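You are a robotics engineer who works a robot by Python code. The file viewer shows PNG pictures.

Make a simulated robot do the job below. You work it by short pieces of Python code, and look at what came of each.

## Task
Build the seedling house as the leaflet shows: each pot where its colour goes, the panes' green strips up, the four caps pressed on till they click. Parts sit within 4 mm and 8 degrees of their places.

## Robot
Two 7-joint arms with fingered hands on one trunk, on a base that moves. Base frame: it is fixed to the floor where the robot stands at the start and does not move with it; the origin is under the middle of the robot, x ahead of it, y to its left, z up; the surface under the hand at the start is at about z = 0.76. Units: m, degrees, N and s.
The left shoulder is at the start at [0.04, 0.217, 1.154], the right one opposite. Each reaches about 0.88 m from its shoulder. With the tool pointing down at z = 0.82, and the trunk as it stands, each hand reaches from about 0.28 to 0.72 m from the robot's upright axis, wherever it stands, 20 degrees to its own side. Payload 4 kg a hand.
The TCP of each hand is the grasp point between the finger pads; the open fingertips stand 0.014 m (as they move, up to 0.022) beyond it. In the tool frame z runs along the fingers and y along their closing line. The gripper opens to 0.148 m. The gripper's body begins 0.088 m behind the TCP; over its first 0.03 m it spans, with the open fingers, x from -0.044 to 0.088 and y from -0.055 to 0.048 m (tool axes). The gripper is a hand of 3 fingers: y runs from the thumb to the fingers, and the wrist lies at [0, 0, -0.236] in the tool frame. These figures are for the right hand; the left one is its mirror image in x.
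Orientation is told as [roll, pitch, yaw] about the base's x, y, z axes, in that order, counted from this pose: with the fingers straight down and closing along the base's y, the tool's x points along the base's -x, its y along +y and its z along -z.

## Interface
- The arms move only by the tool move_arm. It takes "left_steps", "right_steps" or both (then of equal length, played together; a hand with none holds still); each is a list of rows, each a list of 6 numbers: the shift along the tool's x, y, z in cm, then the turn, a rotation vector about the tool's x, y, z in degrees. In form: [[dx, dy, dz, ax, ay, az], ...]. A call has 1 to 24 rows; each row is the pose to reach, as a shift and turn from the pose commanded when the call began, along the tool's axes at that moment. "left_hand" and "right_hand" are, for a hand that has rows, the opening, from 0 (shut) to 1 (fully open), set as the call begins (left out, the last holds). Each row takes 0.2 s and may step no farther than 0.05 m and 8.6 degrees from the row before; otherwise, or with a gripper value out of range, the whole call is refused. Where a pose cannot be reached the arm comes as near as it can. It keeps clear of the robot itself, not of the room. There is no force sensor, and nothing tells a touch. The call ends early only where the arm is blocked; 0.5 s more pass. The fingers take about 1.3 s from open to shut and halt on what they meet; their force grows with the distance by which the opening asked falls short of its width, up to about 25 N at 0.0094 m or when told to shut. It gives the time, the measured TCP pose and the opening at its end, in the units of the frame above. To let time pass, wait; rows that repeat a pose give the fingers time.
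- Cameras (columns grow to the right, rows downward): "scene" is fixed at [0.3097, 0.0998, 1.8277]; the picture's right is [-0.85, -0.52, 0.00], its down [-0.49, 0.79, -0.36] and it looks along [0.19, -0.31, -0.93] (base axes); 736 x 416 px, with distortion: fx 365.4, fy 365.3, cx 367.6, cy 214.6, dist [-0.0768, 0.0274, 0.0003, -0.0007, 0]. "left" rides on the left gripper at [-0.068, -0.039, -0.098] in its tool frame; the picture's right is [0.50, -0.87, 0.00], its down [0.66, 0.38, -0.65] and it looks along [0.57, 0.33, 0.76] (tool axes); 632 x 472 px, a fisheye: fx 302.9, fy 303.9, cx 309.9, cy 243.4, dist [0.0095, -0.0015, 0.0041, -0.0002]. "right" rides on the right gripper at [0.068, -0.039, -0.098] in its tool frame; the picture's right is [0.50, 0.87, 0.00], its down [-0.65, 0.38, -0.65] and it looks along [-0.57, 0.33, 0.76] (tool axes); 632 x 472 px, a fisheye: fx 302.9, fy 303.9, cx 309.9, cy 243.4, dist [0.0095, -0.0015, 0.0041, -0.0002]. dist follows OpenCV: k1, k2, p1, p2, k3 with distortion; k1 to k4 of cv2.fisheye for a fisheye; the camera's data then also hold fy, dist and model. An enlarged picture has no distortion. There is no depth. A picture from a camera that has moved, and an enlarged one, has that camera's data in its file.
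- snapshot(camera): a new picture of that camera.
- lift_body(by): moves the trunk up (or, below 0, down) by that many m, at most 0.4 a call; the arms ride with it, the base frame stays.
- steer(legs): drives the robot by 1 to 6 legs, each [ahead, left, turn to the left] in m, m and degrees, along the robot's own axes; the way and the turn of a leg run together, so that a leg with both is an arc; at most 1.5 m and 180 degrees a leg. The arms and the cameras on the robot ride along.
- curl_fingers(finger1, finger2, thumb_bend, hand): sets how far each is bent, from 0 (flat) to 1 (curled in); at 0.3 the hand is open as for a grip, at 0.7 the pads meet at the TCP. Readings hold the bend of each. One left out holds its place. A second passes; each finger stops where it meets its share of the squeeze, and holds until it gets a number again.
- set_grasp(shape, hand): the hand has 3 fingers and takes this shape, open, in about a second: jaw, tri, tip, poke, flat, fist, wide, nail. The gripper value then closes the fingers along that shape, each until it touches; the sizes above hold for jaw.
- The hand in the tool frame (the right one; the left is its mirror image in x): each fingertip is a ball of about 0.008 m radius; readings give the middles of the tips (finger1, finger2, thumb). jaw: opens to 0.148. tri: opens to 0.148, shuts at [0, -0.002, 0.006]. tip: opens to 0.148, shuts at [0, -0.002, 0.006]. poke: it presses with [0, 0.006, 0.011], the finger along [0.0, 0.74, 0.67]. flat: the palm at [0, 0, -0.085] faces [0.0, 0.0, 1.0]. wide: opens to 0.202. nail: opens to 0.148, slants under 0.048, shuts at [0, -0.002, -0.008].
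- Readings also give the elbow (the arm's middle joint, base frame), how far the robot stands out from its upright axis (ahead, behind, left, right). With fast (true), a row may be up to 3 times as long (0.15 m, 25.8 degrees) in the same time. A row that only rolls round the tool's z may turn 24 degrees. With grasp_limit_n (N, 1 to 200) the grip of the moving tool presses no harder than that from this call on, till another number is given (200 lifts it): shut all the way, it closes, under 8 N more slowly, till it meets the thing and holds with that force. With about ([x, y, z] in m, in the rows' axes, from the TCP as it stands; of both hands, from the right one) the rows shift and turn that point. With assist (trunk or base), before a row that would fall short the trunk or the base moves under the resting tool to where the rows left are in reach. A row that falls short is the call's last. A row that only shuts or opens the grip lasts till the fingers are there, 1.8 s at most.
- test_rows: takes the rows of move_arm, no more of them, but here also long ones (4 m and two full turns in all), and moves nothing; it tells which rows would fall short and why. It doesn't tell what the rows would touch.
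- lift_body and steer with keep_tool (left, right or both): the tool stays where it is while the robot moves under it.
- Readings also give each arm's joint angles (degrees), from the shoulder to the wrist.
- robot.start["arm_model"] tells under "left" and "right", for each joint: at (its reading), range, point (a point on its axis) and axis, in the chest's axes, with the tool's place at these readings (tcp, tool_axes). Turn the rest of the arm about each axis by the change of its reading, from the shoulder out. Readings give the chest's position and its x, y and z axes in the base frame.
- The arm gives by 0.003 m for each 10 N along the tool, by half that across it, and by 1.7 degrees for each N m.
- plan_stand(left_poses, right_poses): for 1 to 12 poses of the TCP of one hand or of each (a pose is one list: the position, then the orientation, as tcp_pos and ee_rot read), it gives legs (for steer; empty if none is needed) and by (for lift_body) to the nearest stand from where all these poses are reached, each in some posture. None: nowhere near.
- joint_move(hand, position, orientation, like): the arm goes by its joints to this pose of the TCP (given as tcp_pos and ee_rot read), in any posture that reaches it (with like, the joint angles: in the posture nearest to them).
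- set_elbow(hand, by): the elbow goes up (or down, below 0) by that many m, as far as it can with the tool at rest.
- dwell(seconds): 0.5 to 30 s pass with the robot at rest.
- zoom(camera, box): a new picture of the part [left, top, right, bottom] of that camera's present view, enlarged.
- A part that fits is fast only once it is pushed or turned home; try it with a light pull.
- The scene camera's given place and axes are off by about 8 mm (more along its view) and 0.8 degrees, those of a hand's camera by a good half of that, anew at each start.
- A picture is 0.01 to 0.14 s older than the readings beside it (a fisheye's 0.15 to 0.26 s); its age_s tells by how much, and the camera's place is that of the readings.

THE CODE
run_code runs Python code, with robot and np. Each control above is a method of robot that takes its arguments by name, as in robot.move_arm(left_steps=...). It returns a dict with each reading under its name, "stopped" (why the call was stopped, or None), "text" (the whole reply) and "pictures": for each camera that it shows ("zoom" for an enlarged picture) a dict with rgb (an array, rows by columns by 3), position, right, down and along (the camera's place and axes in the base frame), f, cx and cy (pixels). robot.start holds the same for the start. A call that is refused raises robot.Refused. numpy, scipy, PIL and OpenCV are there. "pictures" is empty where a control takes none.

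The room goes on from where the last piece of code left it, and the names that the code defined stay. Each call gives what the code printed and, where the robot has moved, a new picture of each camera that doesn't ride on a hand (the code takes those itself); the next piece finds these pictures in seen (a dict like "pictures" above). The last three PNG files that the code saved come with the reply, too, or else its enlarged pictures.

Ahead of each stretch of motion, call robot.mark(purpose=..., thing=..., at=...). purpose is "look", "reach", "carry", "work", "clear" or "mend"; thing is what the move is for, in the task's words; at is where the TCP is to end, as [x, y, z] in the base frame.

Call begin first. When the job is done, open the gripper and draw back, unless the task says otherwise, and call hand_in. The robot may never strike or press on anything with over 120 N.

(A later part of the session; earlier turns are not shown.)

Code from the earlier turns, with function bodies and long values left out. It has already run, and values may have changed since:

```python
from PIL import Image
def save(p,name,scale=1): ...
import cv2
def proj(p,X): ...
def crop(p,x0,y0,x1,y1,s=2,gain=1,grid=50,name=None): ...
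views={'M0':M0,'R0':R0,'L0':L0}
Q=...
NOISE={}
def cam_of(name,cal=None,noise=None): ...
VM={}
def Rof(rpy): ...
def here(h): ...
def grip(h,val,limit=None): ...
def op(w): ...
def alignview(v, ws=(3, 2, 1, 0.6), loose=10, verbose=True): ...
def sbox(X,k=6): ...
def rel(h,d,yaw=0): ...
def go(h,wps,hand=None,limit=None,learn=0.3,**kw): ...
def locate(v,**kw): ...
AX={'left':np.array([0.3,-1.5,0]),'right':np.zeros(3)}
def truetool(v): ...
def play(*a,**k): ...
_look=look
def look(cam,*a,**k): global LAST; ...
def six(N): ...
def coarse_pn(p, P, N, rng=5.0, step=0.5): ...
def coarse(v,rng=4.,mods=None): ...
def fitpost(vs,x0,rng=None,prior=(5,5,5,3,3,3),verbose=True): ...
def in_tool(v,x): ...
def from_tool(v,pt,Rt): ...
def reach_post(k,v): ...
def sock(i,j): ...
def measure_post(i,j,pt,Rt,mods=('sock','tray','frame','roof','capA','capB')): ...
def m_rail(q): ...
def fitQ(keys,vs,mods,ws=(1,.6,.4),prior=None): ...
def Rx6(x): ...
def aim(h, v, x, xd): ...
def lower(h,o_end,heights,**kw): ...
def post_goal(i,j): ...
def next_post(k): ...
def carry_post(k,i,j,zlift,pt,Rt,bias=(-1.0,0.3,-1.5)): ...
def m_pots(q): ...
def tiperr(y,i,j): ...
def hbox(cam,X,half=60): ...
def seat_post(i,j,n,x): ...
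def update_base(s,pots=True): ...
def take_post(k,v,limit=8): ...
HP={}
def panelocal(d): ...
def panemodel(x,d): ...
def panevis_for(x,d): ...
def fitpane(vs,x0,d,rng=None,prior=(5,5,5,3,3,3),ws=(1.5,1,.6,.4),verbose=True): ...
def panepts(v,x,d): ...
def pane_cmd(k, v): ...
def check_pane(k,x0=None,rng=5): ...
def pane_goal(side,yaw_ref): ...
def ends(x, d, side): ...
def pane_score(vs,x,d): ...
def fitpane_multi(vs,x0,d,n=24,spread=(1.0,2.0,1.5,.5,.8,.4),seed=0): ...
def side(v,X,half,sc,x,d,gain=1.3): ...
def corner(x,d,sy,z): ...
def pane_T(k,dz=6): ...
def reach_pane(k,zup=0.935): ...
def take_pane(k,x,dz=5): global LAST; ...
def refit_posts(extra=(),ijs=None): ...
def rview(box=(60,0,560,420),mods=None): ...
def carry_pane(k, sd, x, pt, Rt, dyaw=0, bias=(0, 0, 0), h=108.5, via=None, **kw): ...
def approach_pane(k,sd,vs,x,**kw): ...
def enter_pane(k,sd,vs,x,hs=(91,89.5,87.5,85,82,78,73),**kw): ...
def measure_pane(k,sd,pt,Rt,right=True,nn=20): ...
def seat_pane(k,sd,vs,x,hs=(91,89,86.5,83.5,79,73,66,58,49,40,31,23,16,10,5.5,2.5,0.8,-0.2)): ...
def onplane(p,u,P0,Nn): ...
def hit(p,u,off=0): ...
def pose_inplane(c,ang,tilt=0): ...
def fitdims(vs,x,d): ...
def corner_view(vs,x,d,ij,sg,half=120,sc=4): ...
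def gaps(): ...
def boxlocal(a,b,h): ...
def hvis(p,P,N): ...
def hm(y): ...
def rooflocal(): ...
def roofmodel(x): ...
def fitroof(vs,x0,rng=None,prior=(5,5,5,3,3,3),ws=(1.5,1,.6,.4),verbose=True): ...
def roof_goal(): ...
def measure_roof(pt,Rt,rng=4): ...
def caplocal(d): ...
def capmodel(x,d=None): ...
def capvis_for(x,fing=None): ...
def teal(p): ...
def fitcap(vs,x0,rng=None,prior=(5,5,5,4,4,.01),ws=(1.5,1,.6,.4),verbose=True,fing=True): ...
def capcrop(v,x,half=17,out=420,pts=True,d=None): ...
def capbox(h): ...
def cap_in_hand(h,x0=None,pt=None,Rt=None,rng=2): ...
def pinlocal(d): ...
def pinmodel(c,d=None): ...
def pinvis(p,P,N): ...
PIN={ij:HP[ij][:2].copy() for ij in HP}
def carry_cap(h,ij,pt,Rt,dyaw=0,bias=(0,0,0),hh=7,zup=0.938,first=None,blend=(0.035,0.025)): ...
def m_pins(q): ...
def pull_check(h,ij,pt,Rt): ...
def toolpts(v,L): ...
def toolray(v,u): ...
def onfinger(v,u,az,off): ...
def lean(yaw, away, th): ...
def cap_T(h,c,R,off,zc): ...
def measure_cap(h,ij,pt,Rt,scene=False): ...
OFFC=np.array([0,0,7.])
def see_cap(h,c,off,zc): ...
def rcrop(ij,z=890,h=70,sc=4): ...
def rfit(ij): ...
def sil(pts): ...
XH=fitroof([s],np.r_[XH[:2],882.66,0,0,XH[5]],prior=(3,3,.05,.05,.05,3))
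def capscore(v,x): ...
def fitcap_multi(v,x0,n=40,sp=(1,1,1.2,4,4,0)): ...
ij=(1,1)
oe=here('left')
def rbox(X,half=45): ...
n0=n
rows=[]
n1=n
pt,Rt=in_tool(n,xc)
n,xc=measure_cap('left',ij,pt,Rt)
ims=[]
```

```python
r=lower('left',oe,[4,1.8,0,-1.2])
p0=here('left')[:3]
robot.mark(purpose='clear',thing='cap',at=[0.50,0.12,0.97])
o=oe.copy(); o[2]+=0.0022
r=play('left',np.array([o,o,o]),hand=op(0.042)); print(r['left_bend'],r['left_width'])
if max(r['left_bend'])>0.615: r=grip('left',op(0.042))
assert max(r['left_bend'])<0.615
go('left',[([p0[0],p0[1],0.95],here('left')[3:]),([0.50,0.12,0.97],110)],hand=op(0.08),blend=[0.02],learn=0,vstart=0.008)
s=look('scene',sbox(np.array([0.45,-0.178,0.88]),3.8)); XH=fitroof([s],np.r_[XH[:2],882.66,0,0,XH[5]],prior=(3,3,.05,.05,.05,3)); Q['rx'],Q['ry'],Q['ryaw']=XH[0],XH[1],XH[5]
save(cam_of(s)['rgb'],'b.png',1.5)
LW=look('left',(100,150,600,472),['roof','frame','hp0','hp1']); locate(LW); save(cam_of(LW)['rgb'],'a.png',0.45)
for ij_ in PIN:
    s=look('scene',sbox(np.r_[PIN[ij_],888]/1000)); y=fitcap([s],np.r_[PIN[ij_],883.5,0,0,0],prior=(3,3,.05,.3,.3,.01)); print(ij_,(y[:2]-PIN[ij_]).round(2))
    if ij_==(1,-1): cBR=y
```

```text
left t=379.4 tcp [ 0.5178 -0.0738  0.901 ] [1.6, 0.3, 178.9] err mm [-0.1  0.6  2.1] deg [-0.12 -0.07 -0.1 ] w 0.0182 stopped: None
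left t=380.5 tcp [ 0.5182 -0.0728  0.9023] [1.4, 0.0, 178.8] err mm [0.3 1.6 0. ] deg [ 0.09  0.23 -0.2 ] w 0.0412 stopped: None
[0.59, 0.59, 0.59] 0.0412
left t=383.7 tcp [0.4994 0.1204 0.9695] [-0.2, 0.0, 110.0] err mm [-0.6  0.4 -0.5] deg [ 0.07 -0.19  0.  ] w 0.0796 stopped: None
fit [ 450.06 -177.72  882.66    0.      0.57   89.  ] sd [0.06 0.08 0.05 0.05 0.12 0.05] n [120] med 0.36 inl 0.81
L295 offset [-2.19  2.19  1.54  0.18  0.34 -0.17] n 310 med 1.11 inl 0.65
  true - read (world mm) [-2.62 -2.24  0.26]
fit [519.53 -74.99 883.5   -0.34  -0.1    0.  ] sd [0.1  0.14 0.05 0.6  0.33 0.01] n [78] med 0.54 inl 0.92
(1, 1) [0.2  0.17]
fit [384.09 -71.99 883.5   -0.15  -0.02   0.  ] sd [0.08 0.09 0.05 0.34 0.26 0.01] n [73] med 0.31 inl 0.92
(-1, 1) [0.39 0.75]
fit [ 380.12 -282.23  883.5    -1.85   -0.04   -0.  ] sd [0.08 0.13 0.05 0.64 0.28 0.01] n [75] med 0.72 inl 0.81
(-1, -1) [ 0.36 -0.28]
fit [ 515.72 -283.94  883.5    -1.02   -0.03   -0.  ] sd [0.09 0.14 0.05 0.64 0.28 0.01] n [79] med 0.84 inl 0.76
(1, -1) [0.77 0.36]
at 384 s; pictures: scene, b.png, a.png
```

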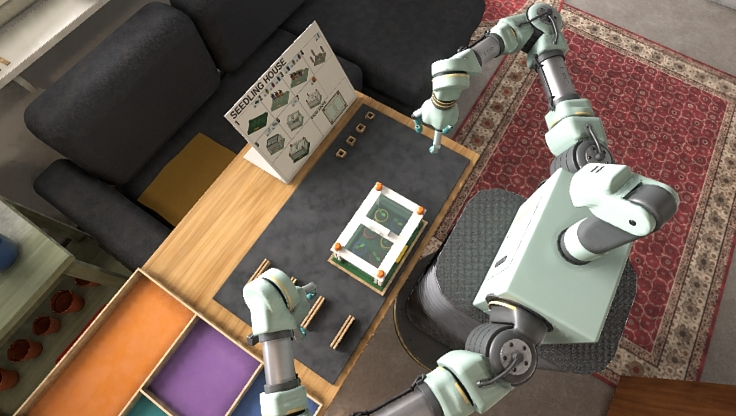

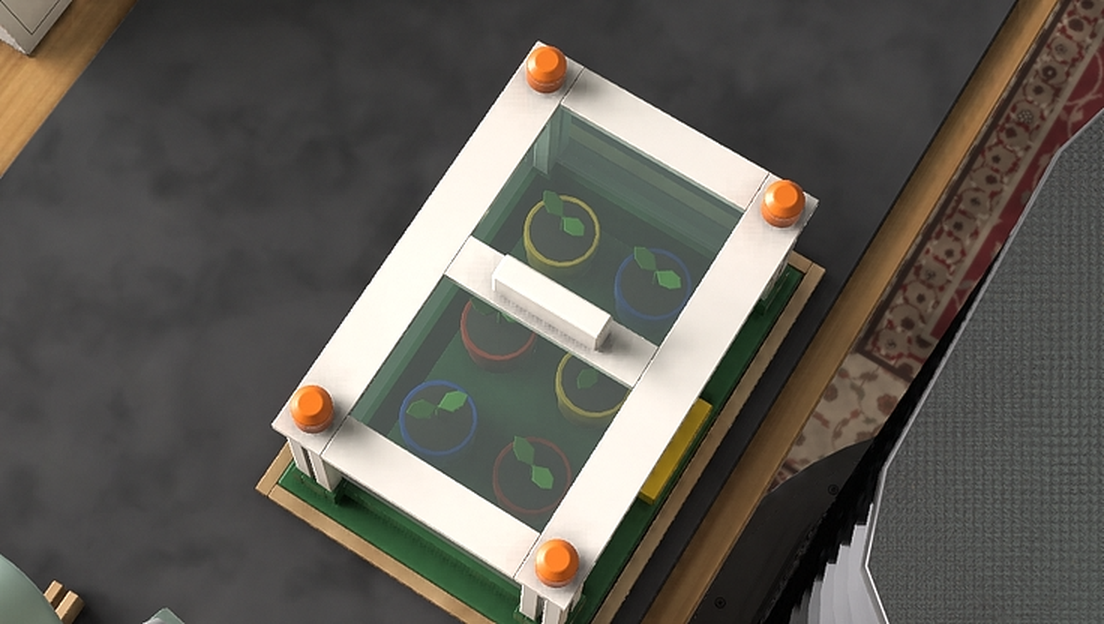

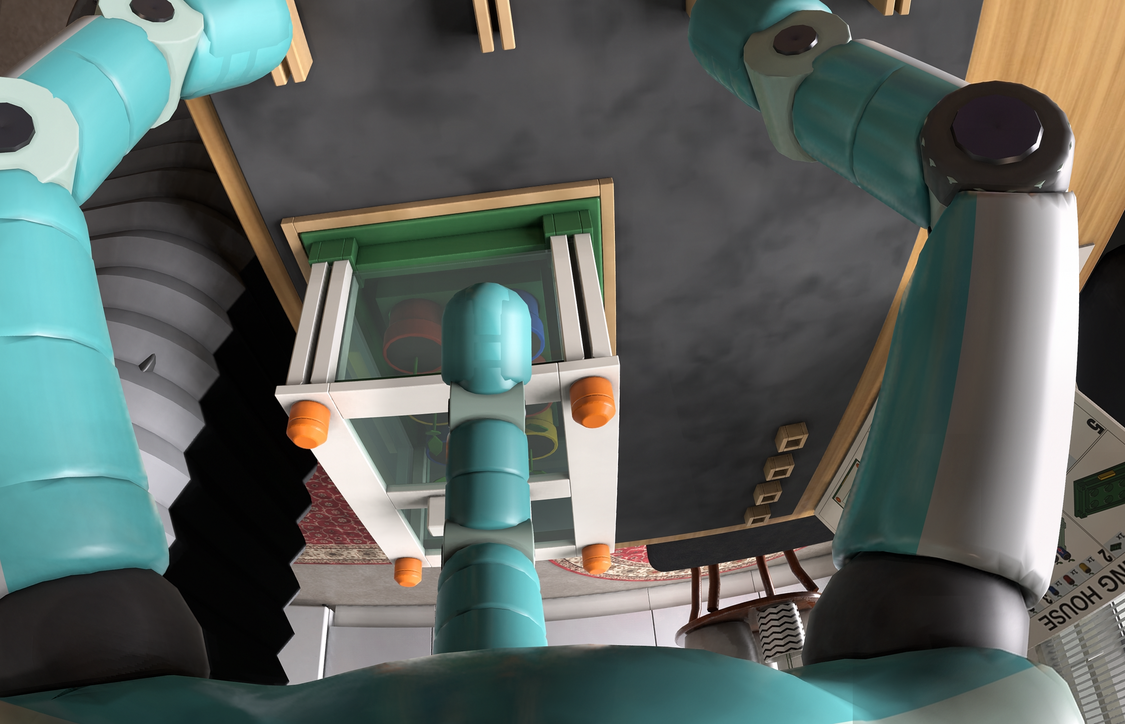

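```python
ij=(1,-1); PIN[ij]=cBR[:2].copy(); cR=np.r_[PIN[ij],883.3]; RR=Rof([0,0,130]); TR=cap_T('right',cR,RR,OFFC,13.3); bias=np.array([-0.0019,-0.0014,0.0005])
robot.mark(purpose='reach',thing='cap',at=[float(a) for a in TR])
go('right',[(TR+bias+[0,0,0.06],130),(TR+bias+[0,0,0.025],130)],hand=op(0.034),blend=0.025,learn=0,vend=0.006)
dw=see_cap('right',cR,OFFC,13.3)
assert np.abs(dw[:2]).max()<3 and abs(dw[2]+25)<3
play('right',np.array([rel('right',dw*[min(1,2*f),min(1,2*f),f]) for f in(0.2,0.5,0.75,0.92,1.0)]))
xc,pt,Rt=cap_in_hand('right',pt=AX['right']+[0,0,20.3],Rt=RR.T,rng=3); T,R=truetool('tmp')
dw=cap_T('right',xc[:3],R,OFFC,13.3)*1000-T*1000; print('to go',dw.round(2))
```

```text
right t=386.5 tcp [ 0.5144 -0.286   0.9285] [-0.2, -0.1, 130.2] err mm [-0.9 -0.  -0.6] deg [ 0.21 -0.09  0.2 ] w 0.0331 stopped: None
fit [ 513.94 -285.18  880.87   -0.02   -2.59    0.  ] sd [0.18 0.07 0.32 0.18 0.34 0.01] n [75] med 0.61 inl 0.87
to go [  0.64   0.14 -25.12] [ -0.12  -0.22 130.19]
right t=388.4 tcp [ 0.5144 -0.2874  0.9045] [-0.2, -0.1, 130.1] err mm [-1.5 -1.6  0.5] deg [ 0.21 -0.09  0.1 ] w 0.0331 stopped: None
fit [ 513.19 -284.92  882.52    0.01   -0.29    0.18] sd [0.14 0.07 0.2  0.23 0.25 0.01] n [75] med 0.14 inl 0.93
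cap in tool [-0.08 -0.07 19.73] tilt in world [ 0.01 -0.29]
to go [0.   0.17 0.57]
at 389 s; pictures: scene, a.png, c.png
```

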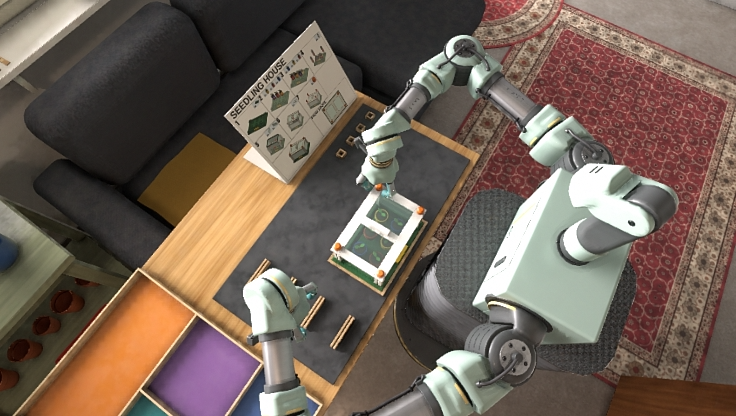

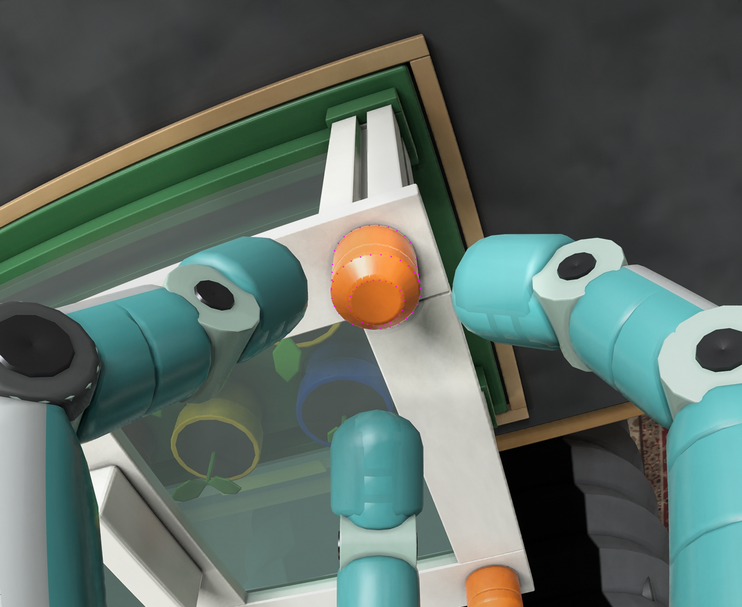

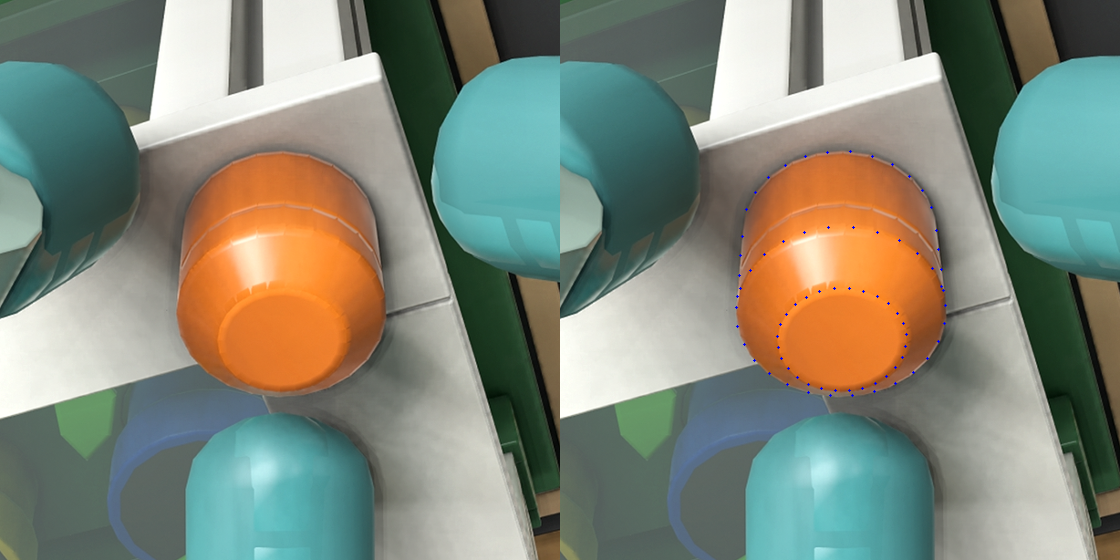

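```python
oe=rel('right',[0,0.1,0.8]); robot.mark(purpose='work',thing='cap',at=[float(a) for a in oe[:3]])
r=play('right',np.array([oe]),hand=0,limit=15); print(r['right_width'])
lower('right',oe,[-2,-5,-7.5])
CM=['roof','frame','hp0','hp3']
n0,xc=measure_cap('right',ij,AX['right']+[0.5,0,18.5],Rt); pt,Rt=in_tool(n0,xc)
def lcrop():
    v=_look('left',(330,370,400,430)); return cv2.resize(cam_of(v)['rgb'],None,fx=1.7,fy=1.7,interpolation=cv2.INTER_CUBIC)
l0=lcrop()
lower('right',oe,[-4,-1,1.5,3.3])
n,xc=measure_cap('right',ij,pt,Rt); l1=lcrop()
ims=[]
for v in(n0,n):
    p=cam_of(v);u=proj(p,np.r_[PIN[ij],883]/1000)[0].astype(int); ims.append(crop(p,u[0]-250,u[1]-540,u[0]+300,u[1]+60,1.2,1.0,grid=100))
save(np.hstack(ims),'a.png'); save(np.hstack([l0,l1]),'b.png')
```

```text
right t=390.4 tcp [ 0.5153 -0.2868  0.903 ] [-0.1, -0.1, 130.2] err mm [-0.6 -1.1 -1.8] deg [ 0.14 -0.01  0.2 ] w 0.016 stopped: None
0.016
right t=391.5 tcp [ 0.5153 -0.2843  0.9015] [-0.4, -0.1, 130.2] err mm [-0.6  1.4  4.2] deg [ 0.33 -0.24  0.2 ] w 0.0164 stopped: None
R302 offset [-0.75  0.68 -1.05  0.   -0.15 -0.07] n 246 med 1.11 inl 0.68
  true - read (world mm) [0.42 0.64 1.25]
cap - pin [-0.1  -0.66] rim over roof 0.46 tilt [ 0.01 -0.57] in tool [ 0.04  0.65 17.99]
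true - commanded [1.58 0.76 3.83] [[0.0136, 0.0071, 0.0061], [-0.0129, 0.0079, 0.0042], [0.0, -0.0144, 0.0048]]
476 is not a number from 0 to 472
right t=393.4 tcp [ 0.5153 -0.2858  0.9056] [-0.2, -0.2, 130.2] err mm [-0.6 -0.1 -2.5] deg [ 0.28 -0.02  0.2 ] w 0.0147 stopped: None
R305 offset [-0.11 -2.77  3.16 -0.03 -0.43 -0.04] n 237 med 1.70 inl 0.55
  true - read (world mm) [ 0.06  0.11 -4.2 ]
cap - pin [-1.17  0.92] rim over roof -1.78 tilt [-0.18 -2.29] in tool [-0.85  0.31 20.45]
true - commanded [ 0.84  1.44 -6.76] [[0.0119, 0.0069, 0.0059], [-0.0145, 0.0071, 0.0049], [-0.0006, -0.0159, 0.0053]]
476 is not a number from 0 to 472
at 394 s; pictures: scene, a.png, b.png
```

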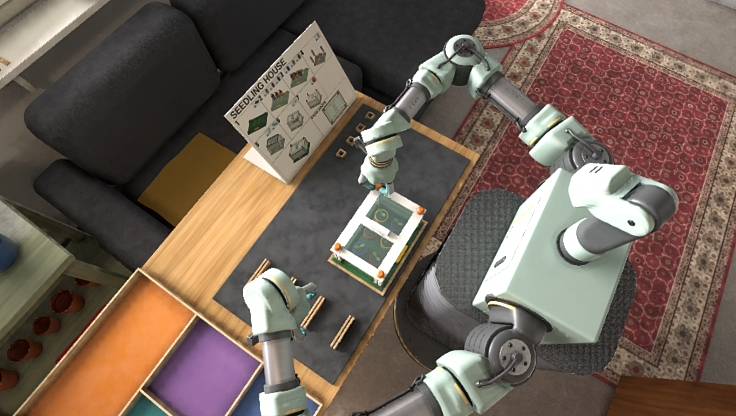

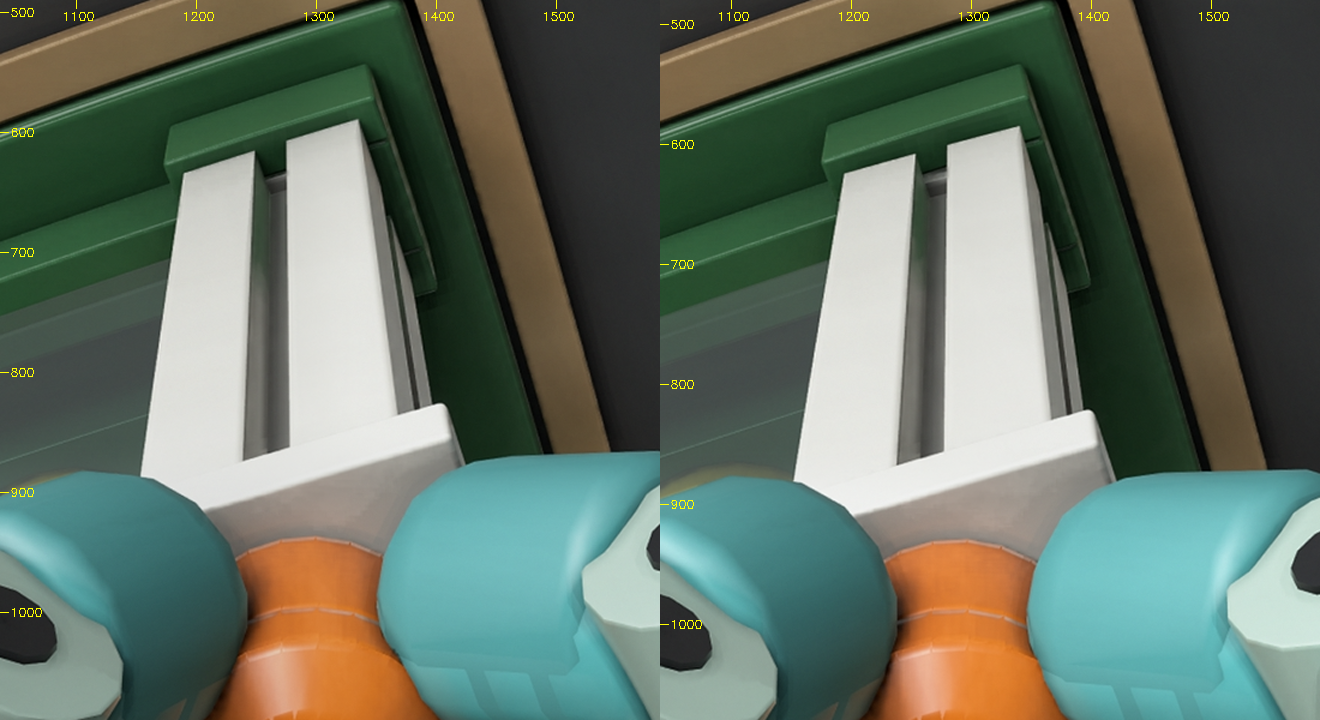

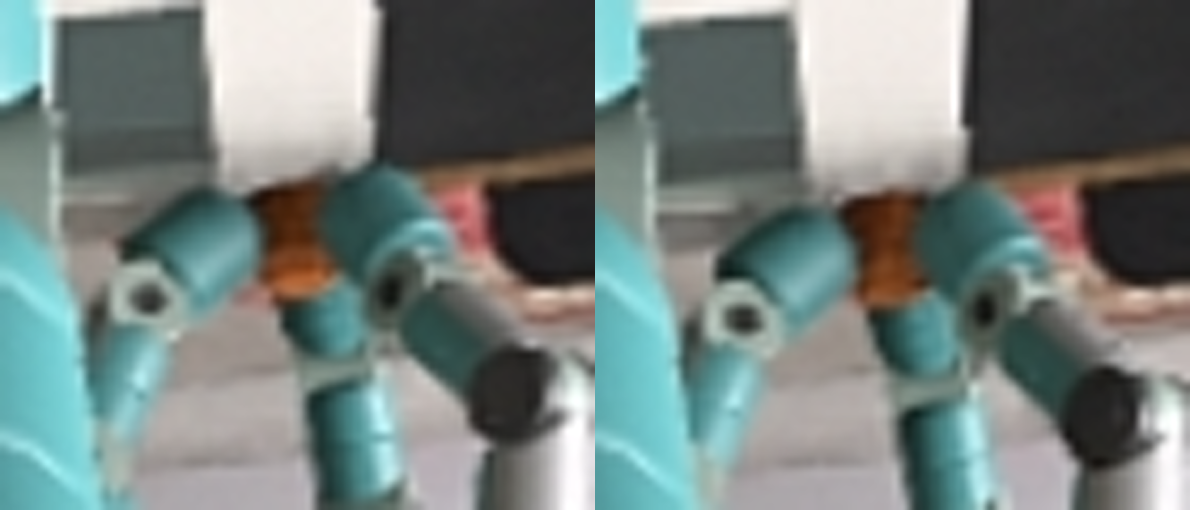

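```python
import inspect
print('oe', oe)
print(here('right'))
print(here('left'))
```

```text
oe [  0.5159  -0.2857   0.9048   0.       0.     130.    ]
[  0.5159  -0.2857   0.9081   0.       0.     130.    ]
[  0.5    0.12   0.97   0.     0.   110.  ]
at 394 s; pictures: none, as the robot has not moved
```

```python
robot.mark(purpose='work', thing='back-right cap', at=[0.5159,-0.2857,0.9013])
r=lower('right',oe,[1,-1.5,-3.5])
print(r['text'][:900])
v=look('scene',sbox(np.array([0.515,-0.284,0.89]),6))
save(v['rgb'] if isinstance(v,dict) else v,'a.png') if False else None
print(type(v))
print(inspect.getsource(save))
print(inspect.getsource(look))
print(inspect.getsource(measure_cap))
```

```text
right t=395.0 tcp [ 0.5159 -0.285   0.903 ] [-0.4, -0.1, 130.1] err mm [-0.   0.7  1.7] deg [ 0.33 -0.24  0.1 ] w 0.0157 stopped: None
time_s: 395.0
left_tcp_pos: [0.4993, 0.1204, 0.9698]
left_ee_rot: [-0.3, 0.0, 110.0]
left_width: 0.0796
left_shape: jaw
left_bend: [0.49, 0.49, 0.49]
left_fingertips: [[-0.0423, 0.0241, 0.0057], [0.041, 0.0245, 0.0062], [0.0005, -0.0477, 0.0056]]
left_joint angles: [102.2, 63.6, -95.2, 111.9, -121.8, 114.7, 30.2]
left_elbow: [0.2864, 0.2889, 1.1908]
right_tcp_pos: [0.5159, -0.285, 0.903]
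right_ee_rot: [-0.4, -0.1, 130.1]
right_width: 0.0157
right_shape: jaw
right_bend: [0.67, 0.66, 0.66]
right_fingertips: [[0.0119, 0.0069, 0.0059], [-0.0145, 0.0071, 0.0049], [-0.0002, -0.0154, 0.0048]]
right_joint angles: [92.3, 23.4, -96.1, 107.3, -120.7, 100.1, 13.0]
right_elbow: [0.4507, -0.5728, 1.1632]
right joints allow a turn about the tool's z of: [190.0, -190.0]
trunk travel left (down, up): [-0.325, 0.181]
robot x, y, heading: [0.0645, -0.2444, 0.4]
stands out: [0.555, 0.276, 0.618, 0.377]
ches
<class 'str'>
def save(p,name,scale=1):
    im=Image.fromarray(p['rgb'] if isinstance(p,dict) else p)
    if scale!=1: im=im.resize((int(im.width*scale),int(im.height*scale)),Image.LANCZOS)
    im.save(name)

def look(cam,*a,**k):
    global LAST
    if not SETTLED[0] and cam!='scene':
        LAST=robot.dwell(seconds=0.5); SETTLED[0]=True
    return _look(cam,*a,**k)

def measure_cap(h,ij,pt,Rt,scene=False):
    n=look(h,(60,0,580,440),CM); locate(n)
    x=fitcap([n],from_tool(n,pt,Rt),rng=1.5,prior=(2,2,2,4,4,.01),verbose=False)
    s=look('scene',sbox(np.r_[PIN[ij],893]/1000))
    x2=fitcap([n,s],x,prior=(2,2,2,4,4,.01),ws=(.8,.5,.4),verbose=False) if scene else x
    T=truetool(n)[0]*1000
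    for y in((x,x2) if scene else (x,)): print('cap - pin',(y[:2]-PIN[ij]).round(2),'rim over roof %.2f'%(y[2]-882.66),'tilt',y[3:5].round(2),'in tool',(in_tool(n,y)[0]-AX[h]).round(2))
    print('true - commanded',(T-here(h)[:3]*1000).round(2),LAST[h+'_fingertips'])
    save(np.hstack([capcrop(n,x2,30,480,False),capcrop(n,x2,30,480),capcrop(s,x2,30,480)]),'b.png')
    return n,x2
at 395 s; pictures: scene, 4377_zoom.png
```

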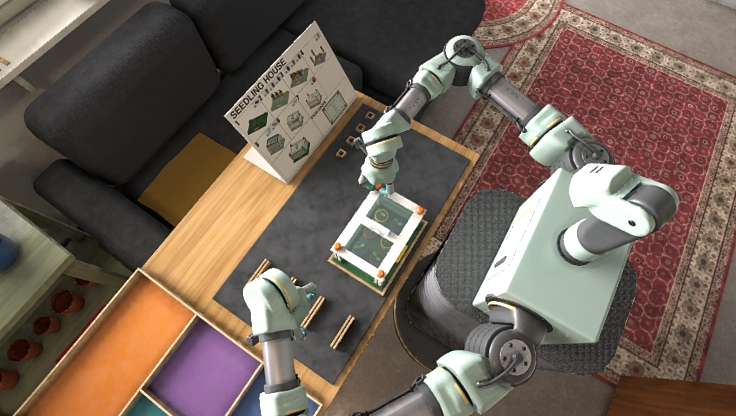

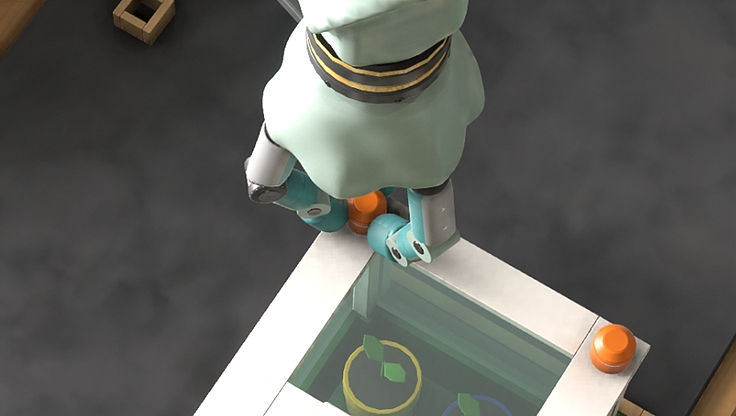

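```python
robot.mark(purpose='clear', thing='back-right cap', at=[0.45,-0.47,0.97])
r=lower('right',oe,[-1.5,0],hand=op(0.042))
print(r['right_bend'], r['right_fingertips'], r['right_width'])
```

```text
right t=396.0 tcp [ 0.5148 -0.2868  0.9053] [-0.3, -0.2, 130.2] err mm [-1.1 -1.1  0.5] deg [ 0.35 -0.1   0.2 ] w 0.0388 stopped: None
[0.6, 0.6, 0.59] [[0.0237, 0.0128, 0.006], [-0.0242, 0.0123, 0.0068], [-0.001, -0.0274, 0.0055]] 0.0388
at 396 s; pictures: scene
```

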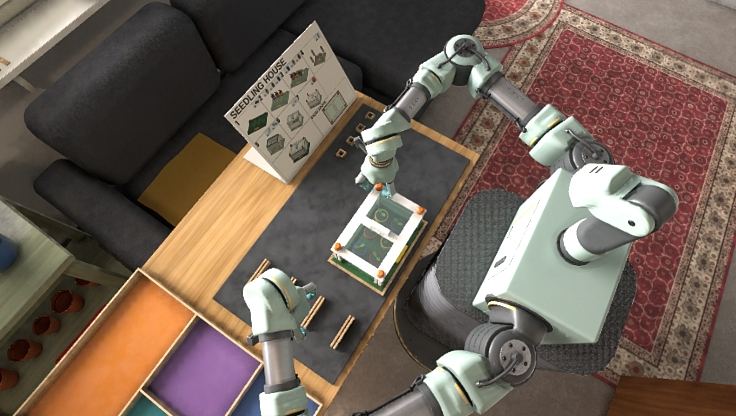

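```python
r=go('right',[(np.array([0.5159,-0.2857,0.945]),130),(np.array([0.46,-0.46,0.97]),95)],hand=op(0.06),learn=0)
s=look('scene',sbox(np.array([0.45,-0.178,0.88]),3.8))
n=look('right',(0,0,632,472))
l=look('left',(0,0,632,472))
print(s,n,l)
```

```text
right t=398.3 tcp [ 0.4589 -0.4605  0.9703] [0.2, 0.0, 95.0] err mm [-1.1 -0.5  0.3] deg [-0.02  0.2   0.  ] w 0.0602 stopped: None
S309 R310 L311
at 399 s; pictures: scene, 4460_zoom.png, 4461_zoom.png, 4462_zoom.png
```

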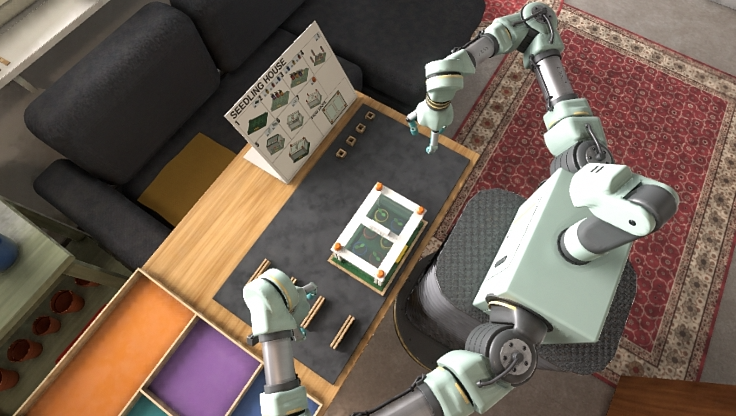

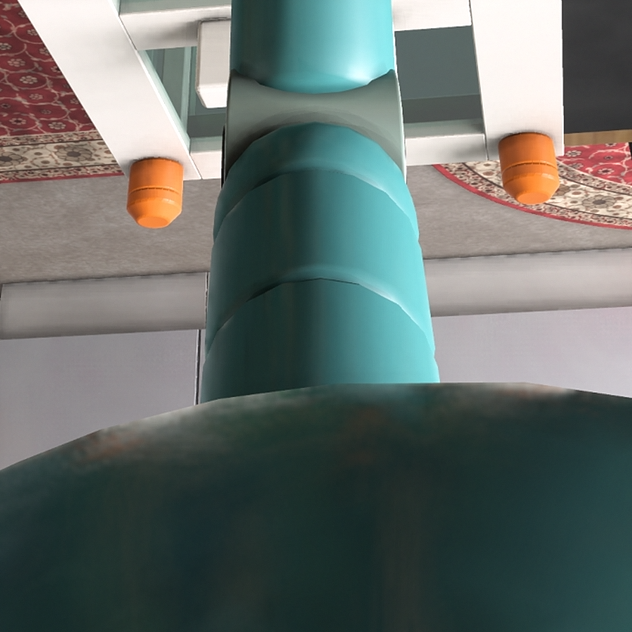

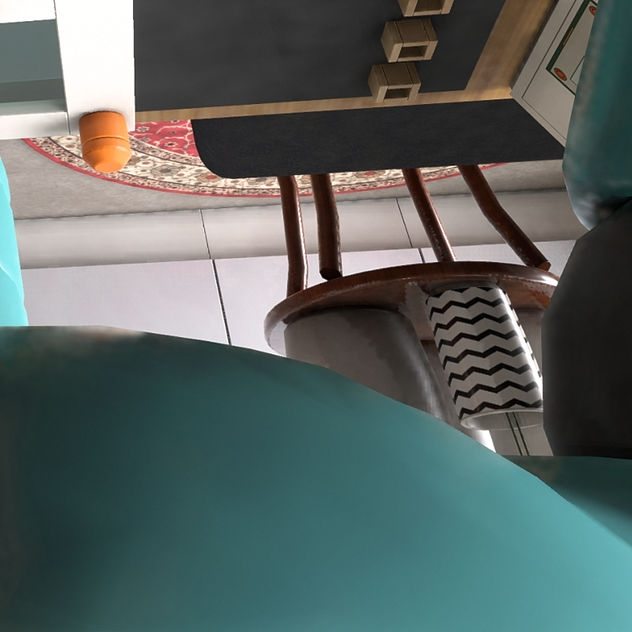

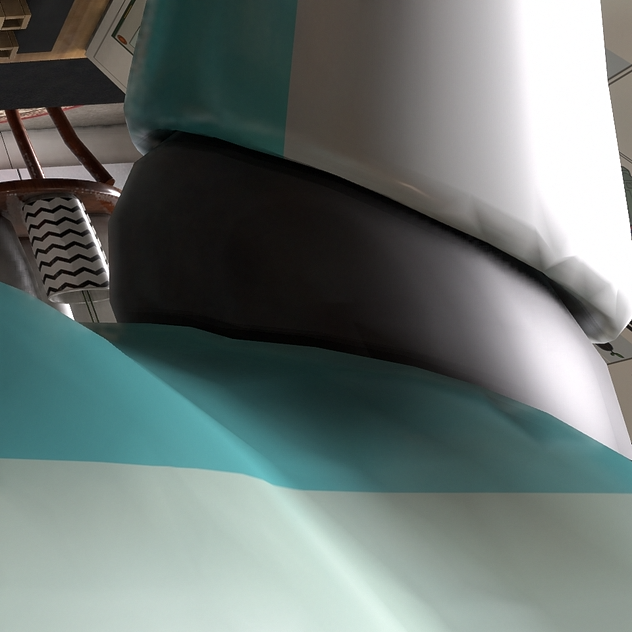

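```python
save(views[s],'a.png',1.6)
print(views[n]['rgb'].shape)
def small(v,w=1100):
    im=Image.fromarray(v['rgb'][::-1,::-1]); return np.array(im.resize((w,int(w*im.height/im.width)),Image.LANCZOS))
save(small(views[n]),'b.png'); save(small(views[l]),'c.png')
print(XH, HP)
```

```text
(2360, 3160, 3)
[ 450.0559 -177.7196  882.6623    0.0015    0.5699   88.996 ] {(1, 1): array([519.2939, -75.1775, 876.7425,   0.0215,   0.1322,  -1.5129]), (-1, 1): array([383.7715, -72.7074, 876.9298,  -0.0109,   0.1299,  -1.7589]), (-1, -1): array([ 379.7814, -281.8412,  876.8211,   -0.18  ,    0.1266,   -1.5864]), (1, -1): array([ 515.5926, -284.3637,  876.9098,   -0.0981,    0.0141,   -2.004 ])}
at 399 s; pictures: a.png, b.png, c.png
```

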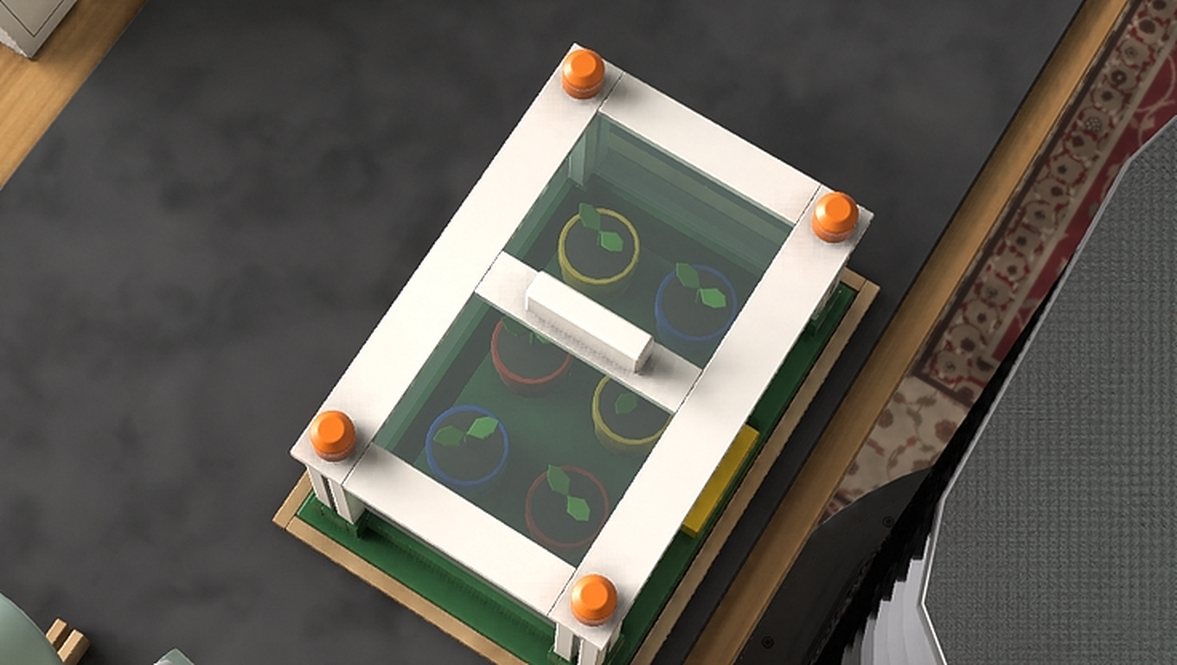

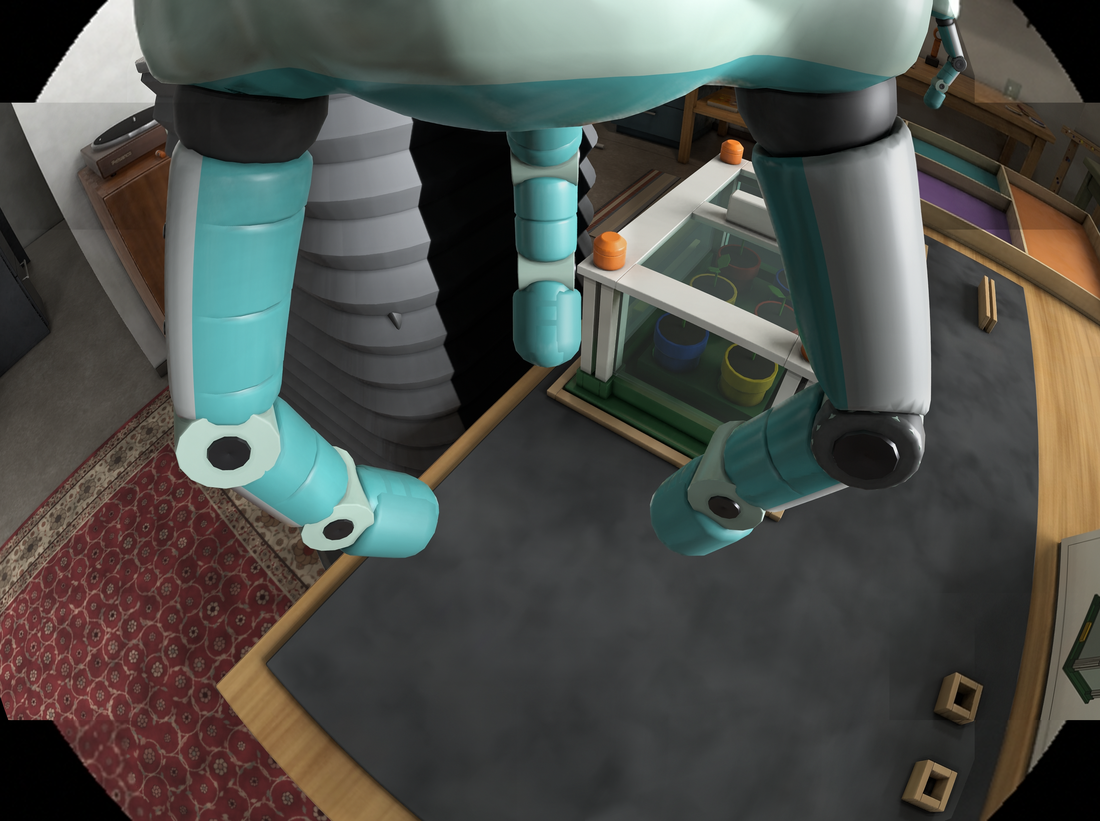

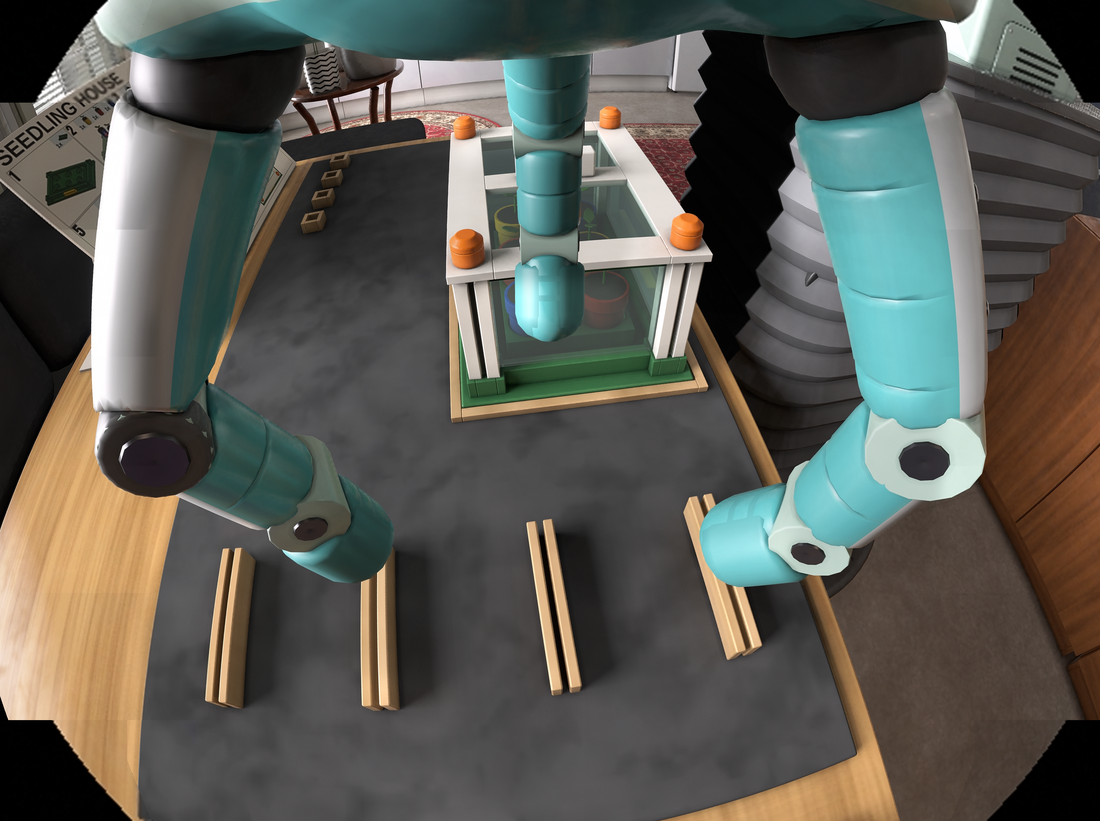

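```python
print(CM if len(str(CM))<600 else str(CM)[:600]); print(str(VM[LW])[:600])
save(small(views[l],400),'a.png')
```

```text
['roof', 'frame', 'hp0', 'hp3']
['roof', 'frame', 'hp0', 'hp1']
at 399 s; pictures: a.png
```

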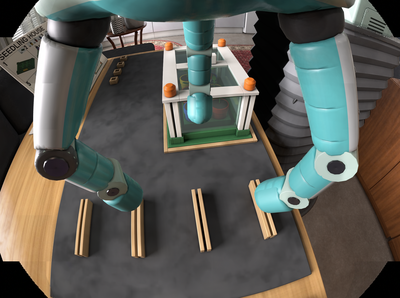

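```python
VM[l]=['roof','frame','hp0','hp1']; NOISE[l]=NOISE[LW].copy(); alignview(l,ws=(1.5,1,.6)); print('LW',NOISE[LW].round(2))
VM[n]=['roof','frame','hp2','hp3']; locate(n)
xr=fitroof([s],XH,prior=(3,3,.5,1,1,2)); print('roof scene',(xr-XH).round(2))
xr=fitroof([s,l,n],XH,prior=(3,3,3,2,2,2)); print('roof all',(xr-XH).round(2))
ims=[];ims2=[]
for ij in PIN:
    sc=look('scene',sbox(np.r_[PIN[ij],893]/1000))
    x0=np.r_[PIN[ij],883.3,0,0,0]
    vs=[l,sc]+([n] if ij[0]==-1 else [])
    x=fitcap(vs,x0,prior=(2,2,2,3,3,.01),ws=(1,.6,.4),verbose=False,fing=False)
    print(ij,'cap - pin',(x[:2]-PIN[ij]).round(2),'rim over roof %.2f'%(x[2]-882.66),'tilt',x[3:5].round(2))
    ims.append(capcrop(l,x,24,330,False)[::-1,::-1]); ims2.append(capcrop(sc,x,24,330))
save(np.vstack([np.hstack(ims),np.hstack(ims2)]),'a.png')
for ij,vv in (((1,1),[l]),((-1,1),[l]),((-1,-1),[n]),((1,-1),[n])):
    try:
        y=fitpost(vv,HP[ij],prior=(1,1,2,2,2,2)); print(ij,(y-HP[ij]).round(2))
    except Exception as e: print(ij,e)
H,W=views[n]['rgb'].shape[:2]
b=views[n]['rgb'][::-1,::-1][350:1550,1500:2700]; c=views[l]['rgb'][::-1,::-1][250:1300,1150:2200]
save(np.clip(b*1.3,0,255).astype(np.uint8),'b.png'); save(np.clip(c*1.2,0,255).astype(np.uint8),'c.png')
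```

```text
L311 offset [-2.72  2.35  0.6   0.25  0.26 -0.22] n 309 med 1.08 inl 0.62
LW [-2.19  2.19  1.54  0.18  0.34 -0.17]
R310 offset [-2.26  1.73 -2.57  0.04  0.18  0.16] n 205 med 0.32 inl 0.76
  true - read (world mm) [2.07 1.   3.06]
fit [ 449.83 -177.86  882.82    0.08    0.55   88.89] sd [0.09 0.15 0.5  0.25 0.15 0.05] n [119] med 0.37 inl 0.79
roof scene [-0.22 -0.14  0.15  0.08 -0.02 -0.11]
fit [ 449.85 -178.17  882.46    0.22    0.23   89.  ] sd [0.04 0.07 0.05 0.05 0.03 0.03] n [117, 83, 54] med 0.79 inl 0.70
roof all [-0.21 -0.45 -0.2   0.22 -0.34  0.01]
(1, 1) cap - pin [-0.76  0.26] rim over roof 3.30 tilt [-1.18  1.09]
(-1, 1) cap - pin [0.45 0.39] rim over roof 1.09 tilt [-1.66  0.14]
(-1, -1) cap - pin [0.02 0.17] rim over roof 1.48 tilt [1.76 1.8 ]
(1, -1) cap - pin [-0.31  0.2 ] rim over roof 1.96 tilt [0.06 1.35]
fit [519.91 -84.01 869.94   2.5    0.19  -1.41] sd [0.07 0.93 0.67 0.28 0.1  0.33] n [96] med 1.20 inl 0.71
(1, 1) [ 0.62 -8.83 -6.81  2.48  0.06  0.11]
fit [382.62 -75.12 875.3    0.8   -0.4   -0.85] sd [0.31 0.66 0.49 0.18 0.11 0.22] n [140] med 0.35 inl 0.76
(-1, 1) [-1.15 -2.41 -1.63  0.81 -0.53  0.91]
fit [ 379.79 -281.88  877.96   -0.77   -0.22   -1.4 ] sd [0.25 0.46 0.39 0.14 0.08 0.2 ] n [138] med 0.19 inl 0.83
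(-1, -1) [ 0.01 -0.03  1.14 -0.59 -0.35  0.18]
fit [ 515.97 -284.26  876.91  -11.6    -1.18   -4.32] sd [0.1  0.89 0.75 0.61 0.41 0.55] n [27] med 0.26 inl 0.81
(1, -1) [  0.38   0.1   -0.   -11.5   -1.19  -2.32]
at 399 s; pictures: a.png, b.png, c.png
```

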